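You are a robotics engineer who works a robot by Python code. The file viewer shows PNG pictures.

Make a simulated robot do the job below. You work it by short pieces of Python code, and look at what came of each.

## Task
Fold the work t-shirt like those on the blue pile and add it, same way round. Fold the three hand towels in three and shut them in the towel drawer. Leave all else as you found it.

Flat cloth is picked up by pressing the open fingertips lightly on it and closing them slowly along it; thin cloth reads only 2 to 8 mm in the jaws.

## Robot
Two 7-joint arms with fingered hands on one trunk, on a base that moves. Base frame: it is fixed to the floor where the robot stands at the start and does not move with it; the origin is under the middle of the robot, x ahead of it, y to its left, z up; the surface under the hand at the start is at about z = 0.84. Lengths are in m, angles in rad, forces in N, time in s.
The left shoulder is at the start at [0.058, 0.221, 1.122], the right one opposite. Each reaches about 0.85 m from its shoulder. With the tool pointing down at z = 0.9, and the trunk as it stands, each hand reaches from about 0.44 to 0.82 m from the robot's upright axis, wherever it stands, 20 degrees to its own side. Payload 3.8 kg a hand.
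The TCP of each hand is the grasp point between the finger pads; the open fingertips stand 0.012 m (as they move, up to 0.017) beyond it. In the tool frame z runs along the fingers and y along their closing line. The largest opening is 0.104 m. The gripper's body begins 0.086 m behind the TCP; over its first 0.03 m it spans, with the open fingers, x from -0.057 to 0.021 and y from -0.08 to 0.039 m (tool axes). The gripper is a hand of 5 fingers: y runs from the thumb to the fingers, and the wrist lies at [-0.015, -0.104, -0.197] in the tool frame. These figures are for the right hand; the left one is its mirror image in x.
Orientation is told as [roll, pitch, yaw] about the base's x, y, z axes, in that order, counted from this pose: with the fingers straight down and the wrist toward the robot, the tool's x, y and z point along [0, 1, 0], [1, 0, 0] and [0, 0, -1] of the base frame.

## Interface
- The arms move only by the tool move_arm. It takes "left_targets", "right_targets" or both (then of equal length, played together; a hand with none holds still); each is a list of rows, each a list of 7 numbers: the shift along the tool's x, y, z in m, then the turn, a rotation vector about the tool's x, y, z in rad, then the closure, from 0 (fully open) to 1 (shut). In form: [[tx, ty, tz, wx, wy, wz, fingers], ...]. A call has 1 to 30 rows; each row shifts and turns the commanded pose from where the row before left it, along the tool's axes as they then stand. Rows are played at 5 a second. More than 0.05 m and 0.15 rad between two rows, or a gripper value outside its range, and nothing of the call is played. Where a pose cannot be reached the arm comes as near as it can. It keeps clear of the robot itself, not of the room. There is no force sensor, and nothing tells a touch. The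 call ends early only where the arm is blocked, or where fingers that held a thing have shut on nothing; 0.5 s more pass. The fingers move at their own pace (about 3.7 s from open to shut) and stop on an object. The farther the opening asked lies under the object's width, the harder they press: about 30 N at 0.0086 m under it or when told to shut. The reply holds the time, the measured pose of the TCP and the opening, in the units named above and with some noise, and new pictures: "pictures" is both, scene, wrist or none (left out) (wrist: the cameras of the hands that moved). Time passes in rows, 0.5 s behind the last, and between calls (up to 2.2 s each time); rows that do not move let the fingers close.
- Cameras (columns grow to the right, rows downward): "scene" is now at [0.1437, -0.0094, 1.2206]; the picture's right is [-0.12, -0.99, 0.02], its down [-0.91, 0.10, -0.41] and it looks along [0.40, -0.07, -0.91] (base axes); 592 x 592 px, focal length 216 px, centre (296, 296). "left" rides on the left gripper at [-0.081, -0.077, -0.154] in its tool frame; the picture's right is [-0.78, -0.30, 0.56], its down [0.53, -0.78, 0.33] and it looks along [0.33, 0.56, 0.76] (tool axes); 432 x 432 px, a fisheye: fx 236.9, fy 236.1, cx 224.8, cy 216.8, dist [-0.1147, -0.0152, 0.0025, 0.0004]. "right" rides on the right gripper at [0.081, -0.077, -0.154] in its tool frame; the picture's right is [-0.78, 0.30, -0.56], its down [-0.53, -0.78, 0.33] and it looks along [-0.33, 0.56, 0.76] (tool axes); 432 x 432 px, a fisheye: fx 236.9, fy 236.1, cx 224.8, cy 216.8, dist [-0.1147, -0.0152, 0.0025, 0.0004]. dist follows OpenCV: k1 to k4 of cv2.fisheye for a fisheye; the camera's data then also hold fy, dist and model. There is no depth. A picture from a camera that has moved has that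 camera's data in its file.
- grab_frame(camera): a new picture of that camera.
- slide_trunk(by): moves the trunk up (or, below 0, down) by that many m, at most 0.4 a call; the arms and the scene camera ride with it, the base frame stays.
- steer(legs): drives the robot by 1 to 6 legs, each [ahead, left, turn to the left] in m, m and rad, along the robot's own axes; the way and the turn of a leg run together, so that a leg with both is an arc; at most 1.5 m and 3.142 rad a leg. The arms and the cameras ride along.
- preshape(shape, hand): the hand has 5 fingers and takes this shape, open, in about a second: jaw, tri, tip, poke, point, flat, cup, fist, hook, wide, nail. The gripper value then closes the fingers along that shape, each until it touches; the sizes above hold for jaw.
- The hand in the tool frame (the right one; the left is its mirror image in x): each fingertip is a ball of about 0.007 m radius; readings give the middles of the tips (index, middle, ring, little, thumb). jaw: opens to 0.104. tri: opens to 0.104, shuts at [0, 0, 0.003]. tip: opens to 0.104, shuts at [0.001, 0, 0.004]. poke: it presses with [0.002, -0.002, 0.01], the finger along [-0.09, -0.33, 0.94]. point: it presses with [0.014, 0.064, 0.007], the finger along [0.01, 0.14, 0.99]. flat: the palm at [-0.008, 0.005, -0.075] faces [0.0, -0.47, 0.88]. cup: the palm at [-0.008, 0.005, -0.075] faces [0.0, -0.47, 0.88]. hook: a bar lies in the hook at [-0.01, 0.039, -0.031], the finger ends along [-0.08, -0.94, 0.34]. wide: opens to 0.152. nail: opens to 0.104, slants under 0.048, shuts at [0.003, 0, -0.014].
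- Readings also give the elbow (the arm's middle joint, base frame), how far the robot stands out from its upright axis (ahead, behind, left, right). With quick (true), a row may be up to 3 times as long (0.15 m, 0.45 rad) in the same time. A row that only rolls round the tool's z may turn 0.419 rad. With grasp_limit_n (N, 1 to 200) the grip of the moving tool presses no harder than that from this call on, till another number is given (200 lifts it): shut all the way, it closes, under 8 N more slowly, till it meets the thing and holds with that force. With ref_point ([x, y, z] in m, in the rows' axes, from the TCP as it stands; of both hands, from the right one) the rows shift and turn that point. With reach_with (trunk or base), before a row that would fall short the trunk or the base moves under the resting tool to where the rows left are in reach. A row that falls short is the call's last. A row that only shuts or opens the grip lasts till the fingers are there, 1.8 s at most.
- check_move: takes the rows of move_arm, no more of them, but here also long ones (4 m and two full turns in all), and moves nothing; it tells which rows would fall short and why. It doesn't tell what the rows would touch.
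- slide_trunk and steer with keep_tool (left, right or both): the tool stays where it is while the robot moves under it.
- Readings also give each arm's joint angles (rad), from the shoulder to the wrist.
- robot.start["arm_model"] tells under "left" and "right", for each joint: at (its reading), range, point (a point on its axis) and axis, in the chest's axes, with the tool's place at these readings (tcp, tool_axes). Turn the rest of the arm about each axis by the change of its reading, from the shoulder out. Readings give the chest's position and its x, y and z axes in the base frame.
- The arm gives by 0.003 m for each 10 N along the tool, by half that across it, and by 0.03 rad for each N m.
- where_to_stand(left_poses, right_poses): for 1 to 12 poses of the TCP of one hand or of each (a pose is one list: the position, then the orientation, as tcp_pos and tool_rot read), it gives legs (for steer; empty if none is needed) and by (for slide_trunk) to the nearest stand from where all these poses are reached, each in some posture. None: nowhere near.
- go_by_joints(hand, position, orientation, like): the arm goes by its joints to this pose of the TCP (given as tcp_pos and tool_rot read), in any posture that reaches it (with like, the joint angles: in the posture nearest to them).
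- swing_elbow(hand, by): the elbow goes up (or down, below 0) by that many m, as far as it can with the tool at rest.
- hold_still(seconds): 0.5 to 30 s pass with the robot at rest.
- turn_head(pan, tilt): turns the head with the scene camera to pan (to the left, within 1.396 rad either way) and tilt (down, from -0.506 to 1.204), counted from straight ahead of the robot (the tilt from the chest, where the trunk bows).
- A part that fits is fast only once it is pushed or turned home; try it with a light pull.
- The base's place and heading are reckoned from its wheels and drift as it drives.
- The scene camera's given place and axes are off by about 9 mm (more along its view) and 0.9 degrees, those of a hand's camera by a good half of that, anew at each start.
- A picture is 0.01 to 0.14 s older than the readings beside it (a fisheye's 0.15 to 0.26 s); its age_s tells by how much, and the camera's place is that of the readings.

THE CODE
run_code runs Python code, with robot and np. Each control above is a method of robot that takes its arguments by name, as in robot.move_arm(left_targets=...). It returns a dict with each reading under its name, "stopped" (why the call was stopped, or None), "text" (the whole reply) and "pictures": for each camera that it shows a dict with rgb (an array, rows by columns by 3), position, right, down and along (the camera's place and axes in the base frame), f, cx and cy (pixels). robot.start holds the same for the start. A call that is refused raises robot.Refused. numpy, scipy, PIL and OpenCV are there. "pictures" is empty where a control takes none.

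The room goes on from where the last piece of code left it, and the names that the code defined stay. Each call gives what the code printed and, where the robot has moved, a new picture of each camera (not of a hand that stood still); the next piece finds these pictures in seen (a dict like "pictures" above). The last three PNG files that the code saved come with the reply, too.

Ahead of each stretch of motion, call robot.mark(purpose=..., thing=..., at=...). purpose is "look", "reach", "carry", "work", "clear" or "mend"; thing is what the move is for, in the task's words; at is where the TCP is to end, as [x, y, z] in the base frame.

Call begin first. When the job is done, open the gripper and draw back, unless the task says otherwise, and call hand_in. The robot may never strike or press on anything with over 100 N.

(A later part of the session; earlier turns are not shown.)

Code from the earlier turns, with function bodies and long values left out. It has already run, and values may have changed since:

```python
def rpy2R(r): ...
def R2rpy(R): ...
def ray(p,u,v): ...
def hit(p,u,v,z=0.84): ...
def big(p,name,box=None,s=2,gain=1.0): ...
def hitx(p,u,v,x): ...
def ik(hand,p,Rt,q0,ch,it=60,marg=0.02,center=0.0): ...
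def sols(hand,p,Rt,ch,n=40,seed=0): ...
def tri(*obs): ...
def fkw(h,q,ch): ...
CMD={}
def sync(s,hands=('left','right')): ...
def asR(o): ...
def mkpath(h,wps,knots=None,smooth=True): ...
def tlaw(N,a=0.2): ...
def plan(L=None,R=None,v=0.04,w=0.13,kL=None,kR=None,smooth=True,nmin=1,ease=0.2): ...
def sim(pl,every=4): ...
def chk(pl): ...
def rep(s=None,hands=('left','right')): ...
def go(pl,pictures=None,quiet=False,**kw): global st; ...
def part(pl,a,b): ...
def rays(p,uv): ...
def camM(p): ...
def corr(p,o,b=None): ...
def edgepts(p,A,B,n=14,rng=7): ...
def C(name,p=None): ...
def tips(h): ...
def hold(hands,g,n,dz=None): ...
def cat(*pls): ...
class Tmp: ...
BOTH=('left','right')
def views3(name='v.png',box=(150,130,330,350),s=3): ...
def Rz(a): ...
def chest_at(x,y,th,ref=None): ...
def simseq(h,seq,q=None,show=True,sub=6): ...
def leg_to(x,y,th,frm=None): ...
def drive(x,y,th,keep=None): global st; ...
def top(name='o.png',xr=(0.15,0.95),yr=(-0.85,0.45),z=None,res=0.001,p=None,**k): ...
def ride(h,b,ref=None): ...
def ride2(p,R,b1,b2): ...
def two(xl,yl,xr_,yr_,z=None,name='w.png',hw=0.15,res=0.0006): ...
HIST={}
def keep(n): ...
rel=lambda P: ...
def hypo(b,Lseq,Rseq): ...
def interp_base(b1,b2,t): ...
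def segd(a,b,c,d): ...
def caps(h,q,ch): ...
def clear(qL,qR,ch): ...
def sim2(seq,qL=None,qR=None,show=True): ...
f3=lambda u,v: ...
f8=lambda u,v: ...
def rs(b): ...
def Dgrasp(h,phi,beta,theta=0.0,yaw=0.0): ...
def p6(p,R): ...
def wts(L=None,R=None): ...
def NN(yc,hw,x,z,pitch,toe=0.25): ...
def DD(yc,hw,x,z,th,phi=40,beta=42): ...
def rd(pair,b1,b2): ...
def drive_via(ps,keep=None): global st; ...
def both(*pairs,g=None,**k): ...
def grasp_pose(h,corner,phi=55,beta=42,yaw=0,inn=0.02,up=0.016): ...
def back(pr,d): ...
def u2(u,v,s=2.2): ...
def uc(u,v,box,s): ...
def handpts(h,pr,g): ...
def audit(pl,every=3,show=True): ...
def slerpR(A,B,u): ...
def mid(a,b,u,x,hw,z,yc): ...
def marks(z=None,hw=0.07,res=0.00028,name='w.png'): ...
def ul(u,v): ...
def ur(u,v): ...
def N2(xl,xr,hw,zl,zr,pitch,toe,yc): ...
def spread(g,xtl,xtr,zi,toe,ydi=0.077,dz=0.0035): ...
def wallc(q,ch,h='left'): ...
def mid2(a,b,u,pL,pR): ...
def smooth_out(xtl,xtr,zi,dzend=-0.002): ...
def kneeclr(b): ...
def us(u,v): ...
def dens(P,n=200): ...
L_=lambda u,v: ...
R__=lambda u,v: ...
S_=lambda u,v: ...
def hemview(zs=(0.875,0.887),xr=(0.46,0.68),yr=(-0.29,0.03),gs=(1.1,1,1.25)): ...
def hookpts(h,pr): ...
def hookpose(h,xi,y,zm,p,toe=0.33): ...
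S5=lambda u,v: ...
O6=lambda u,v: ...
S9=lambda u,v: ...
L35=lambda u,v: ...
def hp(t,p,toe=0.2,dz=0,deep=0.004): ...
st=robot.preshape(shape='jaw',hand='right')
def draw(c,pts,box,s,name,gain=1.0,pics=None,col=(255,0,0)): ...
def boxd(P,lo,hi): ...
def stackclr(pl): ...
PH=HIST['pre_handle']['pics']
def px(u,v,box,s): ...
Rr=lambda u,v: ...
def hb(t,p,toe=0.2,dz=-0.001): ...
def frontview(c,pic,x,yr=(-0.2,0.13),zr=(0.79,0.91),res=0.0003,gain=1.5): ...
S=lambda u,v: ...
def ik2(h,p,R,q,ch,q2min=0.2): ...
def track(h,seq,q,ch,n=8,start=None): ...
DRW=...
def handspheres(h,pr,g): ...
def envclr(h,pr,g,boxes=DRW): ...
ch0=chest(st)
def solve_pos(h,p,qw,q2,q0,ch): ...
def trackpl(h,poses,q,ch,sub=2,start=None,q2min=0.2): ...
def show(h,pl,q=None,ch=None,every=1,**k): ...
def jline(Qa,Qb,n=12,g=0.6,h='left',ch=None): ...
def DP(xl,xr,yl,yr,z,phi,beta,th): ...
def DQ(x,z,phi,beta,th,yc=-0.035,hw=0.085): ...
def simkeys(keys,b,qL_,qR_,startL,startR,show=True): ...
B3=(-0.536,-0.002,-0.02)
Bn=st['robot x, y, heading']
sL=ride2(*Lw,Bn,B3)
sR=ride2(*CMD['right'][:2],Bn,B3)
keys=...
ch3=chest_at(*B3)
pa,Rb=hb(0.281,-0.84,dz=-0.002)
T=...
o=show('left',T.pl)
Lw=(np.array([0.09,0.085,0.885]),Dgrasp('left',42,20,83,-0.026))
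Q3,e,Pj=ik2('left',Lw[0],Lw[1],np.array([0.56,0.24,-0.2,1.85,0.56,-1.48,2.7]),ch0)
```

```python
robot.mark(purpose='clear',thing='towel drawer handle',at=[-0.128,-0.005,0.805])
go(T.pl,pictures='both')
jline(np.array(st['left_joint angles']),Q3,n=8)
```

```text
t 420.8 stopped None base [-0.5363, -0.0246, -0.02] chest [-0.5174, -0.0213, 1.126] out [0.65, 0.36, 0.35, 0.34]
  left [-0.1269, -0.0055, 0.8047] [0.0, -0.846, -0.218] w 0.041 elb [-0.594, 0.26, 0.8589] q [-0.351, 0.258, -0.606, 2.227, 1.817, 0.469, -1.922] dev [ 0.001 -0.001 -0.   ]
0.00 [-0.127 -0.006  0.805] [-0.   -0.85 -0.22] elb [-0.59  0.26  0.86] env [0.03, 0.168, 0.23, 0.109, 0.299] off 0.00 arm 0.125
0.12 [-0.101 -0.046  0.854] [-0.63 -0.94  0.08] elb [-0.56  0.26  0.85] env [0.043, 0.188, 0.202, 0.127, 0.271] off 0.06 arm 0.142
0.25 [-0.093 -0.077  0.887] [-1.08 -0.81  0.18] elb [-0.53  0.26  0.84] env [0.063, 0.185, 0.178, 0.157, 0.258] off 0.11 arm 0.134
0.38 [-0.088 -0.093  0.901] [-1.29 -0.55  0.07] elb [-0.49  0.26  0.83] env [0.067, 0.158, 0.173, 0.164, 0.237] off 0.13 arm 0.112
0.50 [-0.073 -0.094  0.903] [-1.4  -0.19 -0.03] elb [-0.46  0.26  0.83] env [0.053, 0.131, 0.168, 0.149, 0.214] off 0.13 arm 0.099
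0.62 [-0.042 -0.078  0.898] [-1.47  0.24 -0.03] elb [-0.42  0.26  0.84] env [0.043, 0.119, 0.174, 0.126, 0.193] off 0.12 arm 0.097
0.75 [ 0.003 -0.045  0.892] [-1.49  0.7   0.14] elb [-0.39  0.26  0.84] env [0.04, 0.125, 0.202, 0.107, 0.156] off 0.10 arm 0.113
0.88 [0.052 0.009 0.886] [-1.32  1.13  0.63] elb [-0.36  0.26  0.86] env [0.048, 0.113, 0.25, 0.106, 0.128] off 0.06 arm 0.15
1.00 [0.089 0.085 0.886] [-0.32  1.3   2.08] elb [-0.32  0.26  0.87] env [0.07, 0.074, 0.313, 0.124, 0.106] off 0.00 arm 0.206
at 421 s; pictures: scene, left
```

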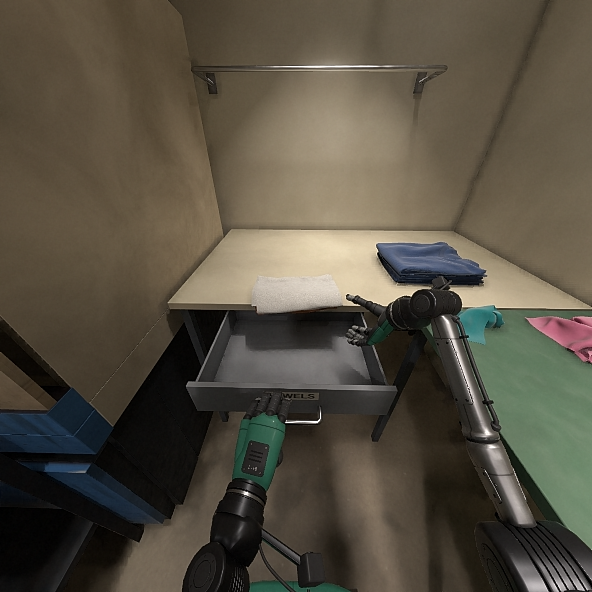

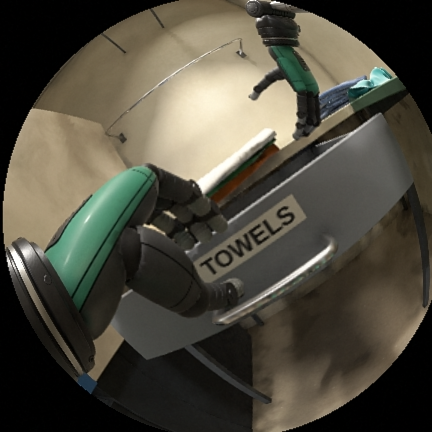

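```python
robot.mark(purpose='reach',thing='hand towels',at=[0.197,0.05,0.863])
try:
    st=robot.go_by_joints(hand='left',position=[float(v) for v in Lw[0]],orientation=[float(v) for v in R2rpy(Lw[1])],like=[float(v) for v in Q3])
    print([l for l in st['text'].split('\n') if ':' not in l]); sync(st,['left']); rep()
except robot.Refused as e: print('REFUSED',e)
```

```text
[]
t 426.1 stopped None base [-0.5363, -0.0246, -0.02] chest [-0.5173, -0.0213, 1.1259] out [0.65, 0.36, 0.34, 0.34]
  left [0.0905, 0.085, 0.8851] [-0.303, 1.302, 2.094] w 0.0411 elb [-0.324, 0.251, 0.8718] q [0.609, 0.209, -0.183, 1.794, 0.548, -1.536, 2.717] dev [0. 0. 0.]
  right [0.0913, -0.185, 0.8987] [0.492, 1.32, -1.937] w 0.0874 elb [-0.3371, -0.3032, 0.872] q [0.607, 0.202, -0.084, 1.792, 0.564, -1.545, 2.597] dev [ 0.001  0.    -0.001]
at 426 s; pictures: scene, left
```

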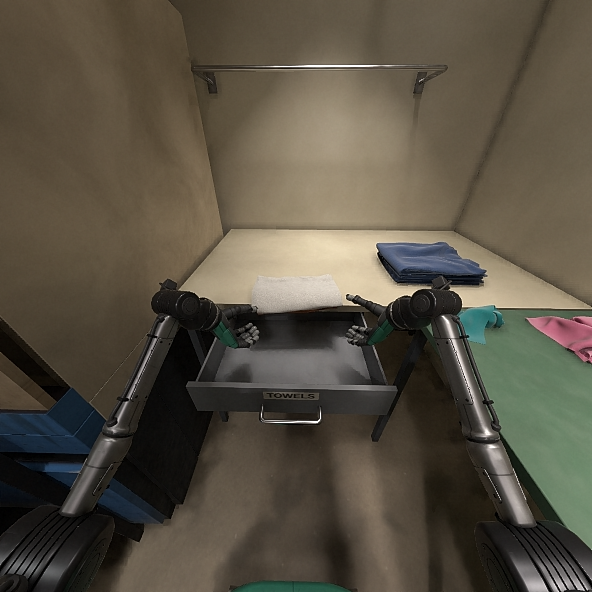

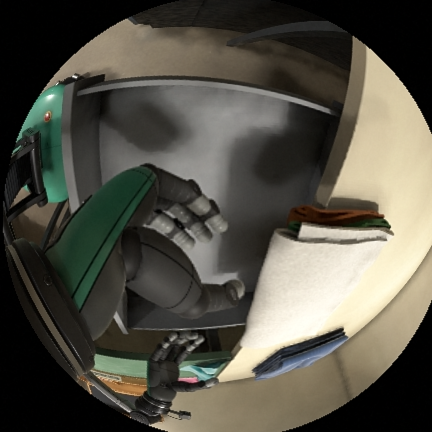

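```python
keep('Dready'); Bn=st['robot x, y, heading']
def KEYS(yc=-0.028): return [('pre',DQ(0.13,0.863,42,20,84,hw=0.10),0),('grasp',DQ(0.195,0.863,42,20,84),0),('pull',DQ(0.15,0.862,42,20,84),0.8),('slip',DQ(0.10,0.815,44,28,84),0.8),('lay',DQ(0.075,0.755,46,40,83,yc=yc),0.8),
      ('push',DQ(0.112,0.748,46,42,83,yc=yc),0.8),('open',DQ(0.112,0.757,46,42,83,yc=yc),0.55),('out',DQ(0.066,0.757,46,42,83,yc=yc,hw=0.11),0.55),('up',DQ(0.055,0.86,42,35,80,yc=yc,hw=0.115),0.55)]
for B3 in [(-0.536,0.002,-0.02),(-0.536,0.015,-0.02),(-0.536,0.02,-0.07)]:
    print('=====',B3)
    qq,cur=simkeys(KEYS(),B3,np.array(st['left_joint angles']),np.array(st['right_joint angles']),ride2(*CMD['left'][:2],Bn,B3),ride2(*CMD['right'][:2],Bn,B3))
```

```text
===== (-0.536, 0.002, -0.02)
pre     
    l q [ 0.75  0.18 -0.34  1.55  0.54 -1.4   2.78] elb [-0.319  0.274  0.874] env [0.09, 0.077, 0.295, 0.083, 0.067] 
    r q [ 0.71  0.2  -0.2   1.57  0.56 -1.44  2.66] elb [-0.334 -0.275  0.873] env [0.085, 0.313, 0.059, 0.083, 0.072]  clr 0.135
grasp   
    l q [ 0.97  0.09 -0.36  1.17  0.54 -1.28  2.69] elb [-0.283  0.26   0.899] env [0.151, 0.09, 0.28, 0.083, 0.004] 
    r q [ 0.94  0.13 -0.25  1.2   0.55 -1.32  2.6 ] elb [-0.303 -0.271  0.894] env [0.146, 0.298, 0.074, 0.083, 0.008]  clr 0.105
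pull    
    l q [ 0.82  0.14 -0.36  1.43  0.52 -1.36  2.77] elb [-0.275  0.251  0.904] env [0.108, 0.089, 0.274, 0.104, 0.041] 
    r q [ 0.78  0.17 -0.24  1.46  0.54 -1.4   2.66] elb [-0.295 -0.263  0.898] env [0.103, 0.292, 0.076, 0.104, 0.045]  clr 0.105
slip    
    l q [ 0.72  0.17 -0.42  1.55  0.48 -1.47  2.81] elb [-0.299  0.26   0.885] env [0.05, 0.074, 0.274, 0.064, 0.089] 
    r q [ 0.66  0.21 -0.29  1.58  0.51 -1.5   2.71] elb [-0.323 -0.274  0.879] env [0.045, 0.291, 0.058, 0.064, 0.092]  clr 0.105
lay     
    l q [ 0.72  0.2  -0.53  1.47  0.45 -1.53  2.84] elb [-0.298  0.267  0.888] env [0.021, 0.064, 0.284, 0.01, 0.12] 
    r q [ 0.66  0.2  -0.4   1.51  0.41 -1.56  2.73] elb [-0.324 -0.273  0.879] env [0.015, 0.287, 0.062, 0.01, 0.123]  clr 0.101
push    
    l q [ 0.85  0.13 -0.54  1.23  0.45 -1.48  2.79] elb [-0.294  0.261  0.889] env [0.057, 0.065, 0.284, 0.004, 0.084] 
    r q [ 0.81  0.17 -0.44  1.27  0.43 -1.51  2.71] elb [-0.319 -0.267  0.881] env [0.052, 0.287, 0.062, 0.004, 0.087]  clr 0.099
open    
    l q [ 0.86  0.14 -0.54  1.25  0.45 -1.5   2.79] elb [-0.268  0.246  0.91 ] env [0.059, 0.067, 0.278, 0.007, 0.076] 
    r q [ 0.81  0.17 -0.44  1.29  0.43 -1.53  2.71] elb [-0.289 -0.257  0.903] env [0.054, 0.285, 0.063, 0.007, 0.079]  clr 0.099
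out     
    l q [ 0.7   0.25 -0.51  1.52  0.47 -1.58  2.83] elb [-0.304  0.279  0.885] env [0.016, 0.042, 0.303, 0.007, 0.12] 
    r q [ 0.65  0.27 -0.4   1.55  0.46 -1.6   2.74] elb [-0.328 -0.286  0.88 ] env [0.011, 0.31, 0.038, 0.007, 0.123]  clr 0.149
up      
    l q [ 0.68  0.29 -0.41  1.82  0.5  -1.69  2.93] elb [-0.311  0.293  0.884] env [0.032, 0.06, 0.316, 0.103, 0.137] 
    r q [ 0.63  0.3  -0.29  1.84  0.5  -1.71  2.83] elb [-0.335 -0.298  0.879] env [0.028, 0.32, 0.057, 0.103, 0.14]  clr 0.159
===== (-0.536, 0.015, -0.02)
pre     
    l q [ 0.76  0.17 -0.36  1.54  0.52 -1.39  2.8 ] elb [-0.319  0.287  0.874] env [0.09, 0.077, 0.295, 0.083, 0.067] 
    r q [ 0.71  0.2  -0.17  1.56  0.56 -1.46  2.63] elb [-0.334 -0.262  0.873] env [0.085, 0.313, 0.059, 0.083, 0.072]  clr 0.135
grasp   
    l q [ 0.98  0.07 -0.38  1.15  0.53 -1.27  2.71] elb [-0.28   0.268  0.9  ] env [0.151, 0.09, 0.28, 0.083, 0.004] 
    r q [ 0.93  0.13 -0.21  1.2   0.55 -1.33  2.57] elb [-0.304 -0.259  0.893] env [0.146, 0.298, 0.074, 0.083, 0.008]  clr 0.105
pull    
    l q [ 0.83  0.12 -0.38  1.42  0.51 -1.35  2.79] elb [-0.272  0.258  0.906] env [0.108, 0.089, 0.274, 0.104, 0.041] 
    r q [ 0.77  0.17 -0.2   1.46  0.55 -1.42  2.63] elb [-0.297 -0.251  0.897] env [0.103, 0.292, 0.076, 0.104, 0.045]  clr 0.105
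slip    
    l q [ 0.73  0.16 -0.44  1.53  0.47 -1.46  2.84] elb [-0.296  0.267  0.887] env [0.05, 0.074, 0.274, 0.064, 0.089] 
    r q [ 0.65  0.22 -0.26  1.59  0.51 -1.51  2.67] elb [-0.326 -0.262  0.878] env [0.045, 0.291, 0.058, 0.064, 0.092]  clr 0.105
lay     
    l q [ 0.72  0.15 -0.53  1.45  0.41 -1.53  2.84] elb [-0.297  0.267  0.886] env [0.021, 0.064, 0.284, 0.01, 0.12] 
    r q [ 0.65  0.21 -0.36  1.51  0.41 -1.57  2.7 ] elb [-0.326 -0.262  0.878] env [0.015, 0.287, 0.062, 0.01, 0.123]  clr 0.101
push    
    l q [ 0.86  0.09 -0.53  1.21  0.41 -1.48  2.79] elb [-0.293  0.262  0.888] env [0.057, 0.065, 0.284, 0.004, 0.084] 
    r q [ 0.79  0.17 -0.4   1.28  0.42 -1.52  2.68] elb [-0.322 -0.255  0.879] env [0.052, 0.287, 0.062, 0.004, 0.087]  clr 0.099
open    
    l q [ 0.86  0.1  -0.53  1.23  0.41 -1.51  2.79] elb [-0.267  0.247  0.91 ] env [0.059, 0.067, 0.278, 0.007, 0.076] 
    r q [ 0.8   0.17 -0.4   1.3   0.42 -1.54  2.68] elb [-0.291 -0.247  0.901] env [0.054, 0.285, 0.063, 0.007, 0.079]  clr 0.099
out     
    l q [ 0.7   0.2  -0.51  1.51  0.43 -1.59  2.83] elb [-0.303  0.28   0.883] env [0.016, 0.042, 0.303, 0.007, 0.12] 
    r q [ 0.64  0.27 -0.36  1.55  0.45 -1.61  2.7 ] elb [-0.332 -0.275  0.878] env [0.011, 0.31, 0.038, 0.007, 0.123]  clr 0.149
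up      
    l q [ 0.68  0.24 -0.42  1.81  0.45 -1.7   2.93] elb [-0.309  0.293  0.882] env [0.032, 0.06, 0.316, 0.103, 0.137] 
    r q [ 0.61  0.3  -0.25  1.84  0.5  -1.72  2.79] elb [-0.339 -0.285  0.877] env [0.028, 0.32, 0.057, 0.103, 0.14]  clr 0.159
===== (-0.536, 0.02, -0.07)
pre     
    l q [ 0.73  0.2  -0.32  1.59  0.52 -1.41  2.82] elb [-0.307  0.281  0.874] env [0.09, 0.077, 0.295, 0.083, 0.067] 
    r q [ 0.75  0.18 -0.23  1.51  0.58 -1.43  2.62] elb [-0.346 -0.267  0.874] env [0.085, 0.313, 0.059, 0.083, 0.072]  clr 0.135
grasp   
    l q [ 0.94  0.12 -0.34  1.22  0.52 -1.29  2.74] elb [-0.276  0.272  0.894] env [0.151, 0.09, 0.28, 0.083, 0.004] 
    r q [ 0.98  0.1  -0.26  1.13  0.57 -1.31  2.55] elb [-0.307 -0.258  0.9  ] env [0.146, 0.298, 0.074, 0.083, 0.008]  clr 0.105
pull    
    l q [ 0.79  0.16 -0.35  1.47  0.5  -1.37  2.81] elb [-0.268  0.262  0.9  ] env [0.108, 0.089, 0.274, 0.104, 0.041] 
    r q [ 0.82  0.14 -0.25  1.4   0.56 -1.39  2.62] elb [-0.299 -0.25   0.905] env [0.103, 0.292, 0.076, 0.104, 0.045]  clr 0.105
slip    
    l q [ 0.7   0.2  -0.42  1.58  0.48 -1.47  2.87] elb [-0.291  0.275  0.883] env [0.05, 0.074, 0.274, 0.064, 0.089] 
    r q [ 0.7   0.2  -0.32  1.53  0.53 -1.49  2.67] elb [-0.328 -0.263  0.885] env [0.045, 0.291, 0.058, 0.064, 0.092]  clr 0.105
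lay     
    l q [ 0.69  0.2  -0.5   1.5   0.42 -1.54  2.87] elb [-0.292  0.275  0.883] env [0.021, 0.064, 0.284, 0.01, 0.12] 
    r q [ 0.7   0.2  -0.43  1.46  0.45 -1.54  2.71] elb [-0.328 -0.263  0.885] env [0.015, 0.287, 0.062, 0.01, 0.123]  clr 0.101
push    
    l q [ 0.83  0.16 -0.52  1.27  0.44 -1.5   2.83] elb [-0.287  0.271  0.885] env [0.057, 0.065, 0.284, 0.004, 0.084] 
    r q [ 0.84  0.15 -0.47  1.22  0.45 -1.49  2.67] elb [-0.323 -0.259  0.888] env [0.052, 0.287, 0.062, 0.004, 0.087]  clr 0.099
open    
    l q [ 0.84  0.16 -0.52  1.29  0.44 -1.52  2.83] elb [-0.261  0.257  0.906] env [0.059, 0.067, 0.278, 0.007, 0.076] 
    r q [ 0.85  0.15 -0.46  1.23  0.45 -1.51  2.68] elb [-0.293 -0.246  0.909] env [0.054, 0.285, 0.063, 0.007, 0.079]  clr 0.099
out     
    l q [ 0.68  0.26 -0.49  1.56  0.45 -1.59  2.87] elb [-0.297  0.29   0.882] env [0.016, 0.042, 0.303, 0.007, 0.12] 
    r q [ 0.69  0.25 -0.43  1.5   0.48 -1.59  2.7 ] elb [-0.333 -0.275  0.885] env [0.011, 0.31, 0.038, 0.007, 0.123]  clr 0.149
up      
    l q [ 0.65  0.3  -0.4   1.86  0.48 -1.7   2.97] elb [-0.302  0.304  0.881] env [0.032, 0.06, 0.316, 0.103, 0.137] 
    r q [ 0.66  0.29 -0.32  1.8   0.52 -1.69  2.8 ] elb [-0.342 -0.288  0.883] env [0.028, 0.32, 0.057, 0.103, 0.14]  clr 0.159
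at 426 s; pictures: none, as the robot has not moved
```

```python
robot.mark(purpose='reach',thing='hand towels',at=[0.193,-0.12,0.863])
drive(-0.536,0.011,-0.02,keep='left'); keep('B3')
```

```text
t 427.6 stopped None base [-0.5399, 0.0173, -0.02] chest [-0.5172, 0.0133, 1.1259] out [0.65, 0.36, 0.33, 0.34]
  left [0.0899, 0.0838, 0.8856] [-0.307, 1.302, 2.088] w 0.0411 elb [-0.32, 0.2679, 0.8721] q [0.627, 0.154, -0.244, 1.782, 0.483, -1.527, 2.765] dev [-0.001 -0.001  0.001]
  right [0.091, -0.1506, 0.8987] [0.49, 1.319, -1.939] w 0.0874 elb [-0.3371, -0.2679, 0.8721] q [0.607, 0.202, -0.084, 1.792, 0.564, -1.545, 2.597] dev [ 0.001  0.034 -0.001]
at 428 s; pictures: scene, right
```

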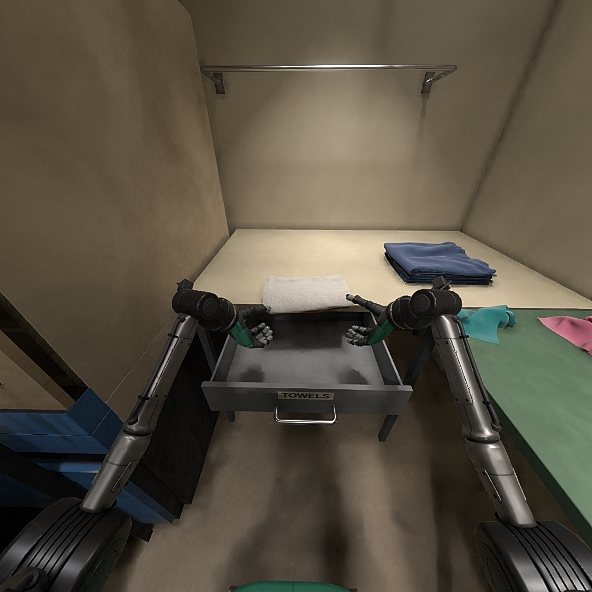

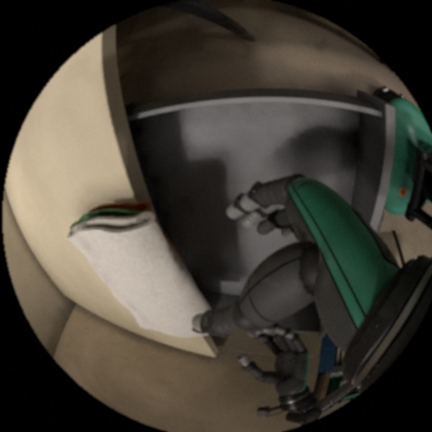

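```python
print(CMD['left'][2],CMD['right'][2])
a=DQ(0.108,0.872,42,20,84,hw=0.105); b=DQ(0.152,0.863,42,20,84,hw=0.09)
pl=plan(L=[(*a[0],0.18),(*b[0],0.0)],R=[(*a[1],0.05),(*b[1],0.0)],kL=[0.6,1],kR=[0.6,1],nmin=11)
show('left',pl,every=4); show('right',pl,every=4); chk(pl)
go(pl,pictures='both'); keep('pre_stack')
big(st['pictures']['left'],'l.png',(170,130,420,380),4,1.2); big(st['pictures']['right'],'r.png',(30,130,280,380),4,1.7)
```

```text
0.6 0.15
3 [0.098 0.077 0.878] q [ 0.67  0.2  -0.31  1.73  0.53 -1.48  2.82] b [-1.28 -0.74] elb [-0.31   0.279  0.879] env 0.07 
7 [0.123 0.065 0.869] q [ 0.75  0.19 -0.37  1.59  0.54 -1.41  2.82] b [-1.21 -0.73] elb [-0.292  0.275  0.892] env 0.075 
10 [0.154 0.055 0.863] q [ 0.84  0.15 -0.38  1.42  0.54 -1.35  2.78] b [-1.16 -0.69] elb [-0.272  0.26   0.908] env 0.045 
3 [ 0.097 -0.146  0.881] q [ 0.63  0.2  -0.11  1.73  0.55 -1.54  2.63] b [-1.31 -0.81] elb [-0.332 -0.267  0.874] env 0.057 
7 [ 0.118 -0.135  0.868] q [ 0.68  0.2  -0.17  1.62  0.56 -1.48  2.65] b [-1.26 -0.78] elb [-0.318 -0.265  0.883] env 0.061 
10 [ 0.15  -0.125  0.863] q [ 0.78  0.17 -0.21  1.45  0.55 -1.41  2.63] b [-1.2  -0.74] elb [-0.295 -0.258  0.899] env 0.05 
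CHECK: every row is in reach
t 430.2 stopped None base [-0.5399, 0.0173, -0.02] chest [-0.5173, 0.0142, 1.126] out [0.71, 0.36, 0.33, 0.33]
  left [0.1535, 0.0553, 0.8627] [-0.246, 1.293, 2.147] w 0.104 elb [-0.2782, 0.239, 0.901] q [0.805, 0.058, -0.278, 1.419, 0.449, -1.389, 2.709] dev [-0.001  0.    -0.   ]
  right [0.1501, -0.1245, 0.8632] [0.264, 1.292, -2.187] w 0.1024 elb [-0.2961, -0.242, 0.896] q [0.773, 0.117, -0.148, 1.454, 0.492, -1.436, 2.59] dev [0.    0.001 0.   ]
at 430 s; pictures: scene, right, left, l.png, r.png
```

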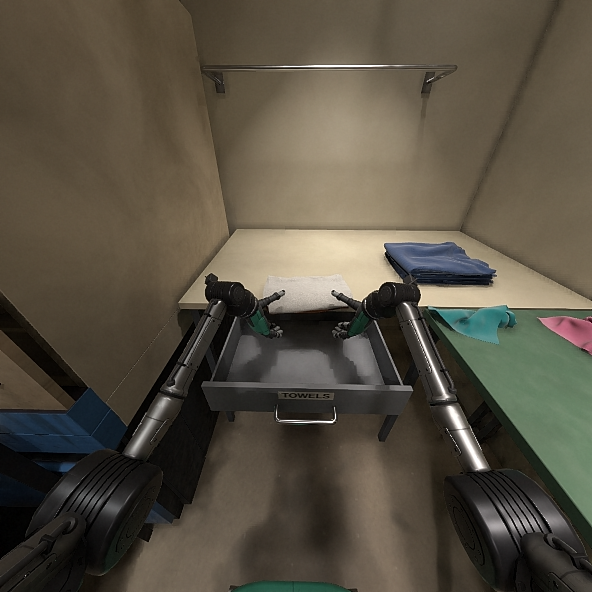

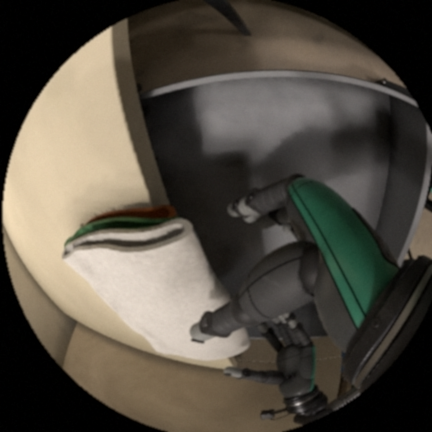

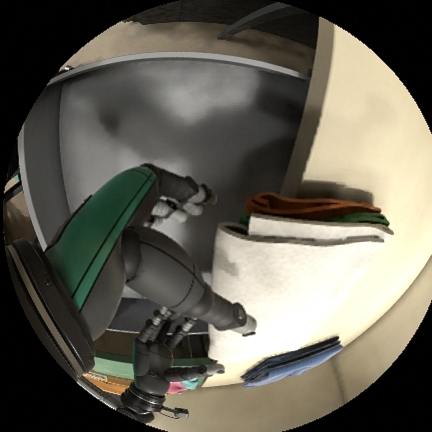

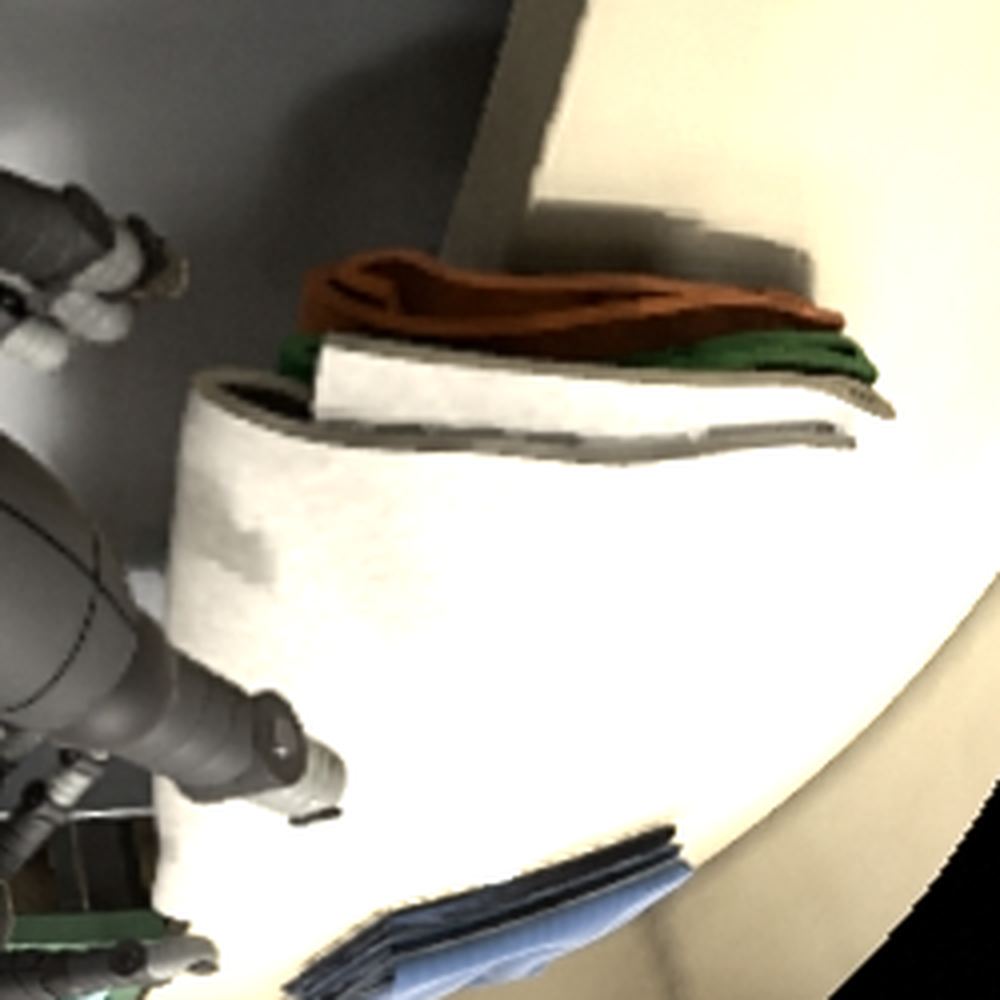

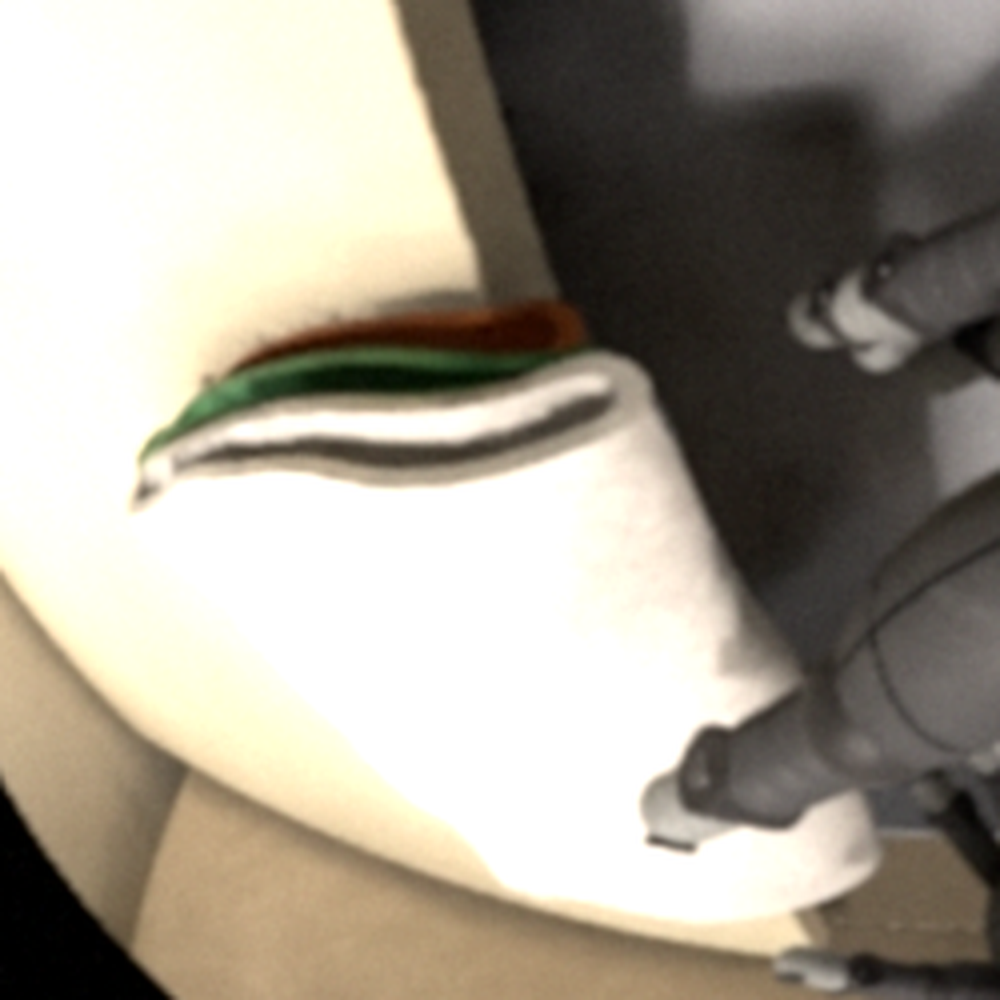

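```python
PS=HIST['pre_stack']['pics']; cL,cR=C('left',PS['left']),C('right',PS['right'])
Lp=lambda u,v,c=None:(c or cL,*px(u,v,(170,130),4)); Rp=lambda u,v,c=None:(c or cR,*px(u,v,(30,130),4))
for a in [(585,5),(555,110),(533,195),(505,262)]: print('L edge top',hit(*Lp(*a),z=0.842))
for a in [(513,5),(475,140),(442,255)]: print('L edge bottom',hitx(*Lp(*a),0.212))
for a in [(395,5),(440,150),(478,260),(487,305)]: print('R edge top',hit(*Rp(*a),z=0.842))
for a in [(470,5),(515,160),(555,295)]: print('R edge bottom',hitx(*Rp(*a),0.204))
def hity(p,u,v,y):
    d=ray(p,u,v); o=np.array(p['position']); return o+d*(y-o[1])/d[1]
c0=C('left',seen['left']); D0=C('left',HIST['Dready']['pics']['left'])
big(HIST['Dready']['pics']['left'],'d.png',(230,150,410,290),5,1.2)
for y in (0.085,0.095):
    print(y,[hity(*Lp(*a),y).round(3) for a in [(305,275),(380,250),(450,268),(845,322),(190,380),(620,462)]])
print([hity(*Rp(*a),-0.165).round(3) for a in [(585,325),(550,300),(240,360),(650,385),(400,487)]])
draw('left',tips('left'),(170,130,420,380),4,'l.png',1.2,pics=PS); draw('right',tips('right'),(30,130,280,380),4,'r.png',1.7,pics=PS)
print(tips('left').round(3),tips('right').round(3))
```

```text
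L edge top [0.216 0.16  0.842]
L edge top [0.215 0.138 0.842]
L edge top [0.216 0.118 0.842]
L edge top [0.215 0.102 0.842]
L edge bottom [0.212 0.152 0.822]
L edge bottom [0.212 0.12  0.821]
L edge bottom [0.212 0.09  0.821]
R edge top [ 0.209 -0.234  0.842]
R edge top [ 0.21  -0.203  0.842]
R edge top [ 0.211 -0.177  0.842]
R edge top [ 0.213 -0.165  0.842]
R edge bottom [ 0.204 -0.226  0.825]
R edge bottom [ 0.204 -0.191  0.827]
R edge bottom [ 0.204 -0.159  0.83 ]
Traceback (most recent call last):
  File "code204", line 9, in <module>
    c0=C('left',seen['left']); D0=C('left',HIST['Dready']['pics']['left'])
                                           ~~~~~~~~~~~~~~~~~~~~~~^^^^^^^^
KeyError: 'left'
at 430 s; pictures: none, as the robot has not moved
```

```python
for y in (0.085,0.095):
    print(y,[hity(*Lp(*a),y).round(3) for a in [(305,275),(380,250),(450,268),(845,322),(190,380),(620,462)]])
print([hity(*Rp(*a),-0.165).round(3) for a in [(585,325),(550,300),(240,360),(650,385),(400,487)]])
draw('left',tips('left'),(170,130,420,380),4,'l.png',1.2,pics=PS); draw('right',tips('right'),(30,130,280,380),4,'r.png',1.7,pics=PS)
print(tips('left').round(3),tips('right').round(3))
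# the same edge in the earlier right picture
cR0=C('right',PH['right']); print([hit(cR0,*px(*a,(60,180),5),z=0.842).round(3) for a in [(355,5),(400,130),(425,215)]])
cS=C('scene',PS['scene']); big(PS['scene'],'s.png',(170,260,440,340),4,1.0)
```

```text
0.085 [array([0.179, 0.085, 0.823]), array([0.201, 0.085, 0.812]), array([0.216, 0.085, 0.819]), array([0.358, 0.085, 0.841]), array([0.148, 0.085, 0.857]), array([0.228, 0.085, 0.885])]
0.095 [array([0.173, 0.095, 0.838]), array([0.193, 0.095, 0.828]), array([0.207, 0.095, 0.834]), array([0.336, 0.095, 0.854]), array([0.145, 0.095, 0.868]), array([0.217, 0.095, 0.894])]
[array([ 0.186, -0.165,  0.851]), array([ 0.198, -0.165,  0.841]), array([ 0.286, -0.165,  0.858]), array([ 0.166, -0.165,  0.869]), array([ 0.206, -0.165,  0.895])]
[[0.151 0.071 0.805]
 [0.14  0.058 0.804]
 [0.126 0.05  0.803]
 [0.102 0.049 0.81 ]
 [0.164 0.041 0.919]] [[ 0.148 -0.139  0.811]
 [ 0.137 -0.127  0.804]
 [ 0.124 -0.118  0.803]
 [ 0.101 -0.115  0.812]
 [ 0.16  -0.111  0.92 ]]
[array([ 0.208, -0.228,  0.842]), array([ 0.21 , -0.195,  0.842]), array([ 0.213, -0.169,  0.842])]
at 430 s; pictures: l.png, r.png, s.png
```

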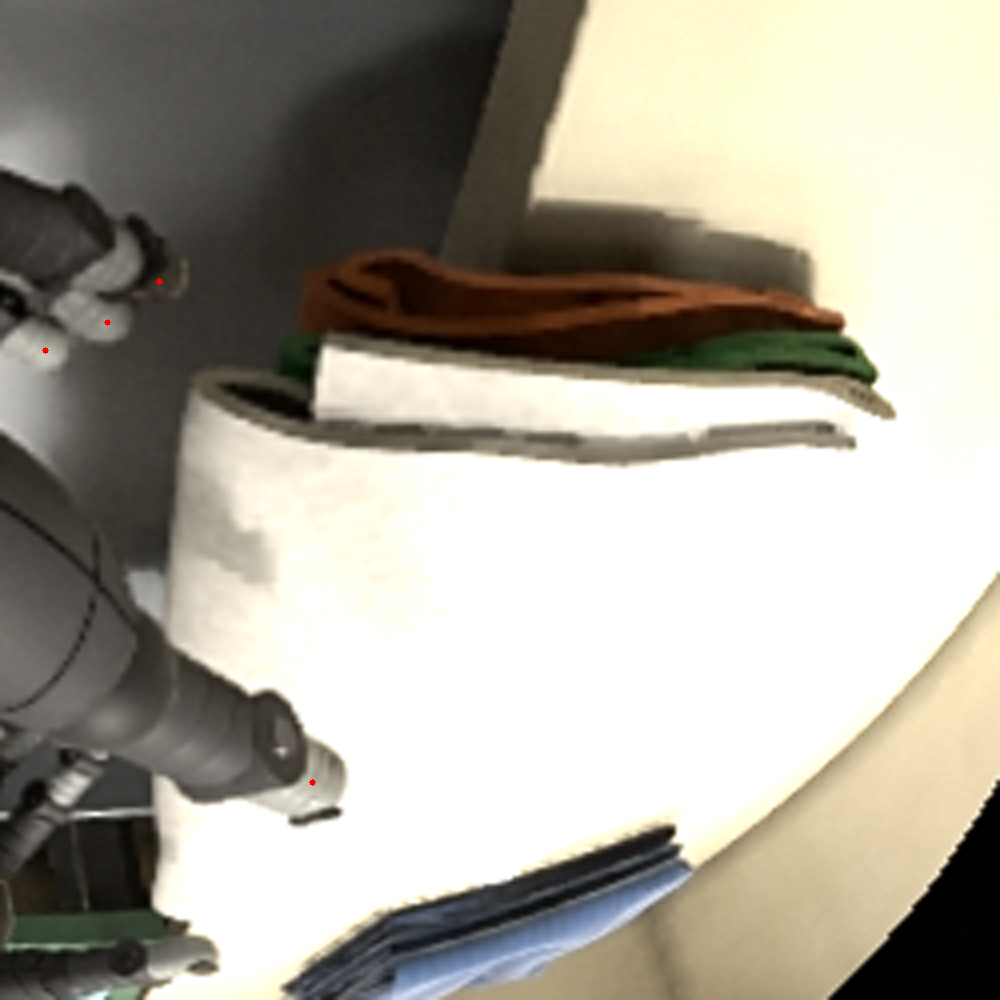

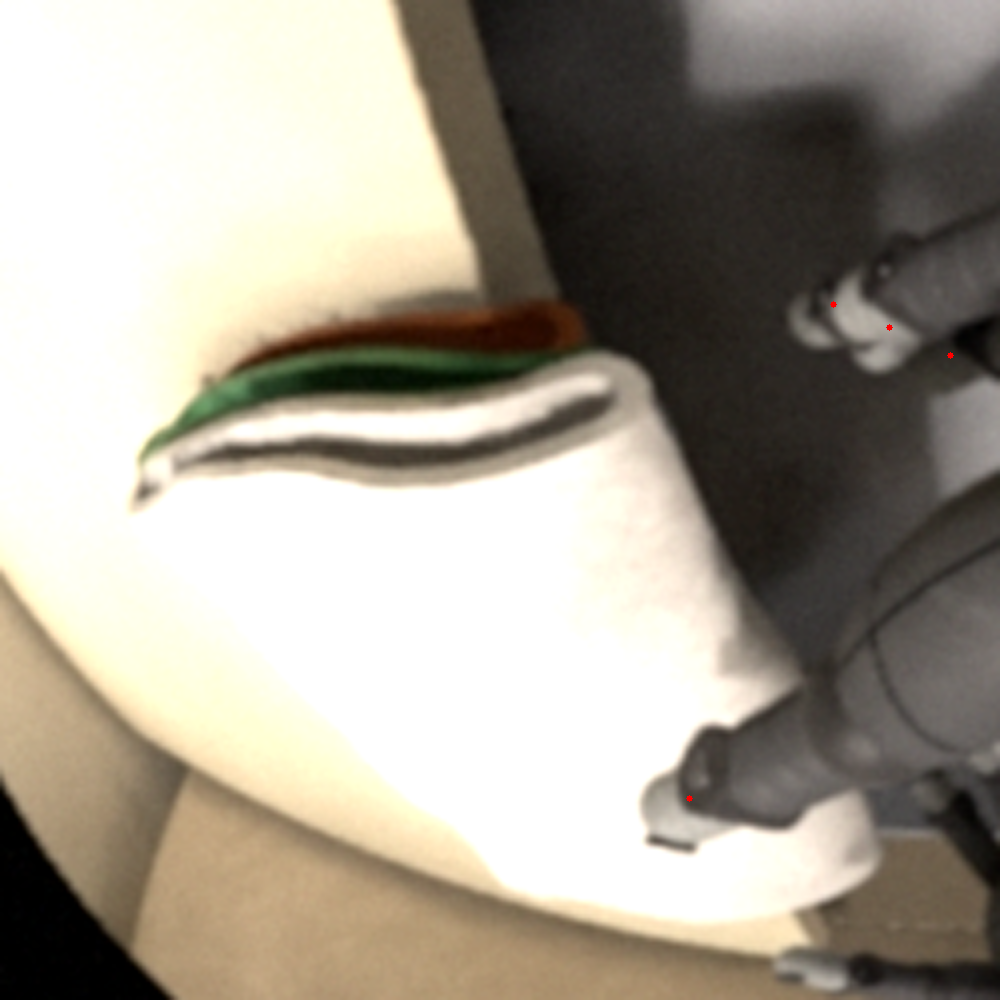

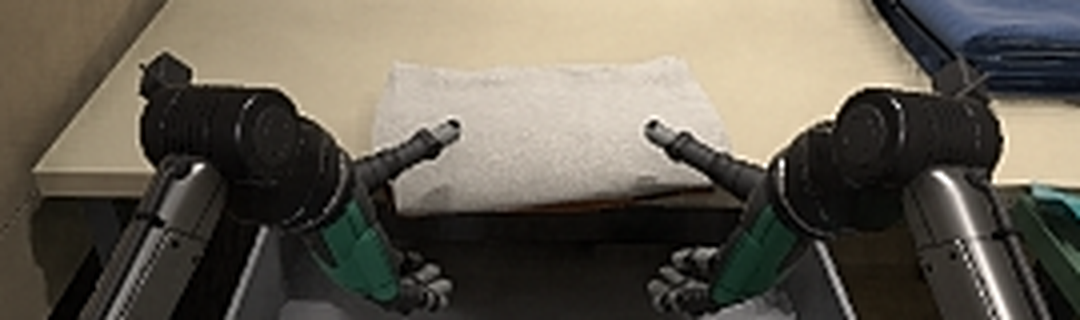

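```python
G=DP(0.2015,0.196,0.052,-0.118,0.860,42,20,84)
G2=DP(0.2015,0.196,0.052,-0.118,0.862,42,20,84)
with Tmp() as T:
    T.add(both(G,g=0.0,v=0.015))
    T.add(both(G2,g=0.1,v=0.015))
    T.add(hold(BOTH,1.0,2))
print(len(T.pl['left'][0])); chk(T.pl)
go(T.pl,pictures='both',grasp_limit_n=10); keep('stack_grip')
big(st['pictures']['left'],'l.png',(150,130,400,380),4,1.1); big(st['pictures']['right'],'r.png',(50,130,300,380),4,1.6)
print(tips('left').round(3),tips('right').round(3))
```

```text
7
CHECK: every row is in reach
t 437.3 stopped None base [-0.54, 0.0173, -0.02] chest [-0.5173, 0.0142, 1.126] out [0.76, 0.36, 0.33, 0.33]
  left [0.2015, 0.0526, 0.8611] [-0.244, 1.295, 2.15] w 0.0034 elb [-0.2449, 0.2251, 0.9359] q [0.97, 0.01, -0.262, 1.124, 0.459, -1.285, 2.635] dev [ 0.     0.001 -0.001]
  right [0.1959, -0.1174, 0.862] [0.262, 1.29, -2.187] w 0.0017 elb [-0.261, -0.229, 0.9279] q [0.934, 0.073, -0.157, 1.18, 0.48, -1.342, 2.538] dev [-0.     0.001  0.   ]
[[0.21  0.056 0.853]
 [0.197 0.042 0.852]
 [0.183 0.032 0.856]
 [0.163 0.031 0.86 ]
 [0.209 0.043 0.888]] [[ 0.203 -0.121  0.853]
 [ 0.19  -0.108  0.851]
 [ 0.178 -0.097  0.858]
 [ 0.159 -0.093  0.861]
 [ 0.204 -0.109  0.885]]
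at 437 s; pictures: scene, right, left, l.png, r.png
```

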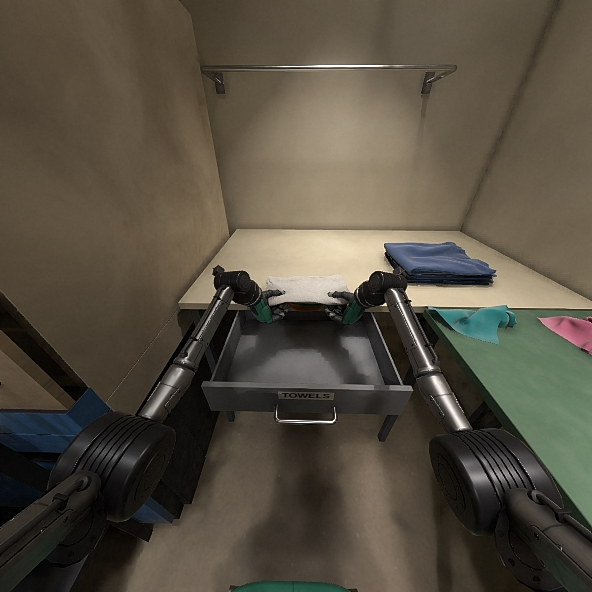

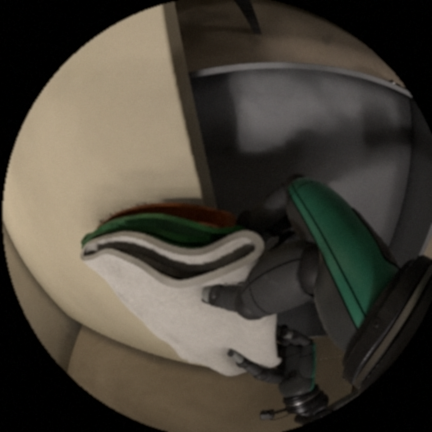

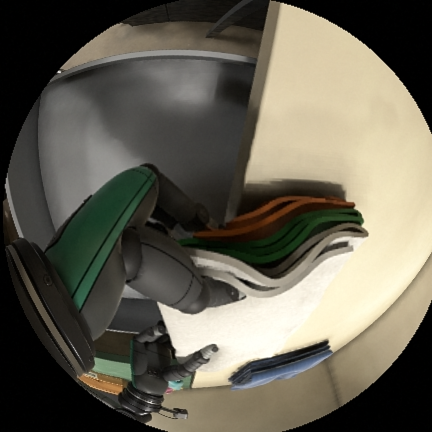

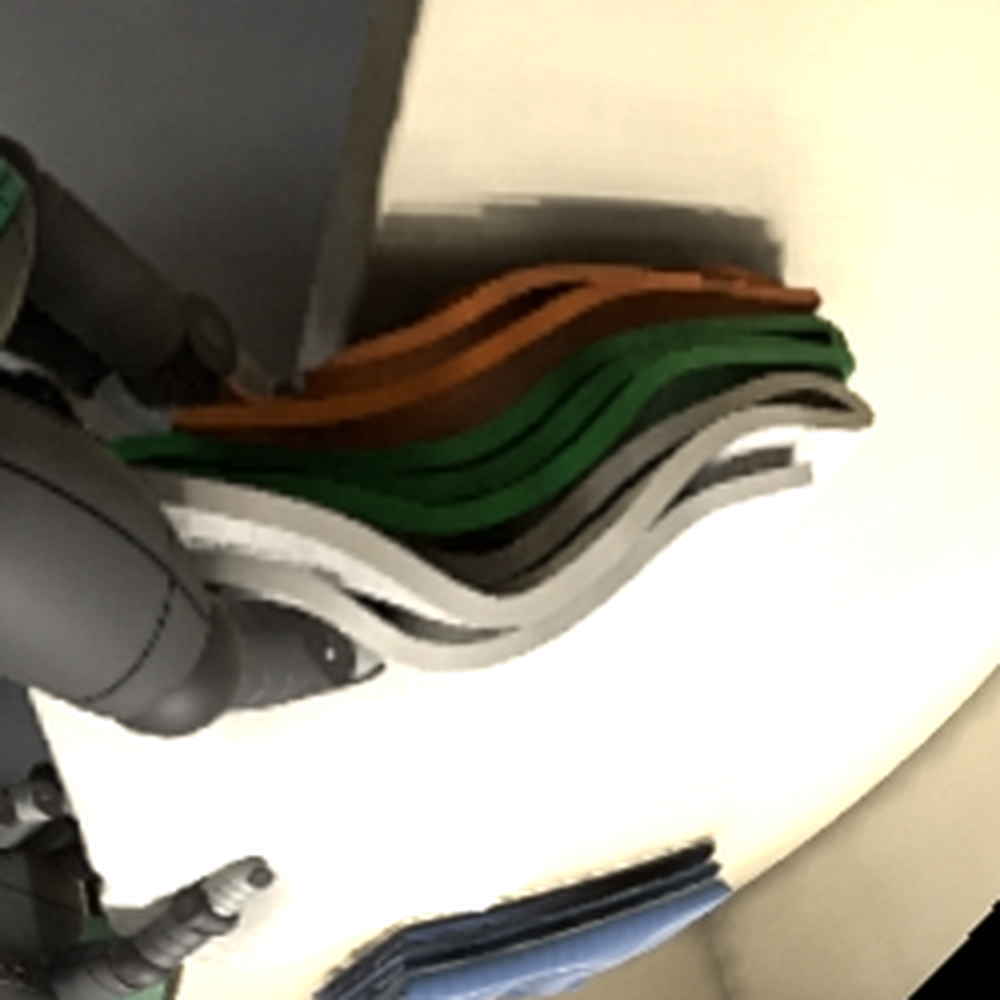

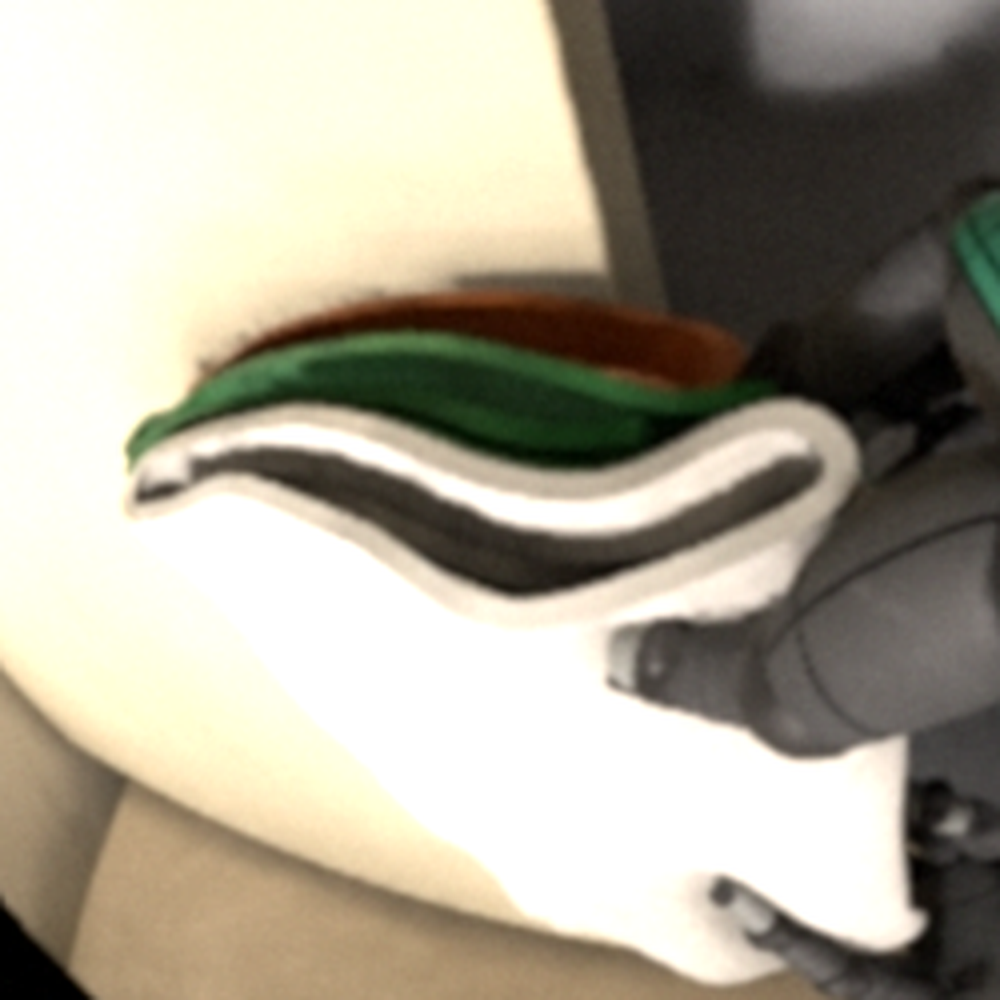

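```python
big(seen['scene'],'s.png',(240,265,375,335),8,1.5); big(seen['left'],'l.png',(130,280,260,400),8,1.8); big(seen['right'],'r.png',(220,290,340,410),8,2.5)
print(st['left_fingertips'],st['right_fingertips'])
```

```text
[[-0.0078, 0.0072, 0.0054], [0.0109, 0.007, 0.0063], [0.0277, 0.0029, 0.0019], [0.0422, 0.0022, -0.0125], [-0.0002, -0.0292, 0.0046]] [[0.007, 0.0087, 0.0058], [-0.0118, 0.0088, 0.0046], [-0.0275, 0.0024, 0.0008], [-0.0426, 0.0014, -0.0123], [0.0004, -0.0255, 0.0054]]
at 437 s; pictures: s.png, l.png, r.png
```

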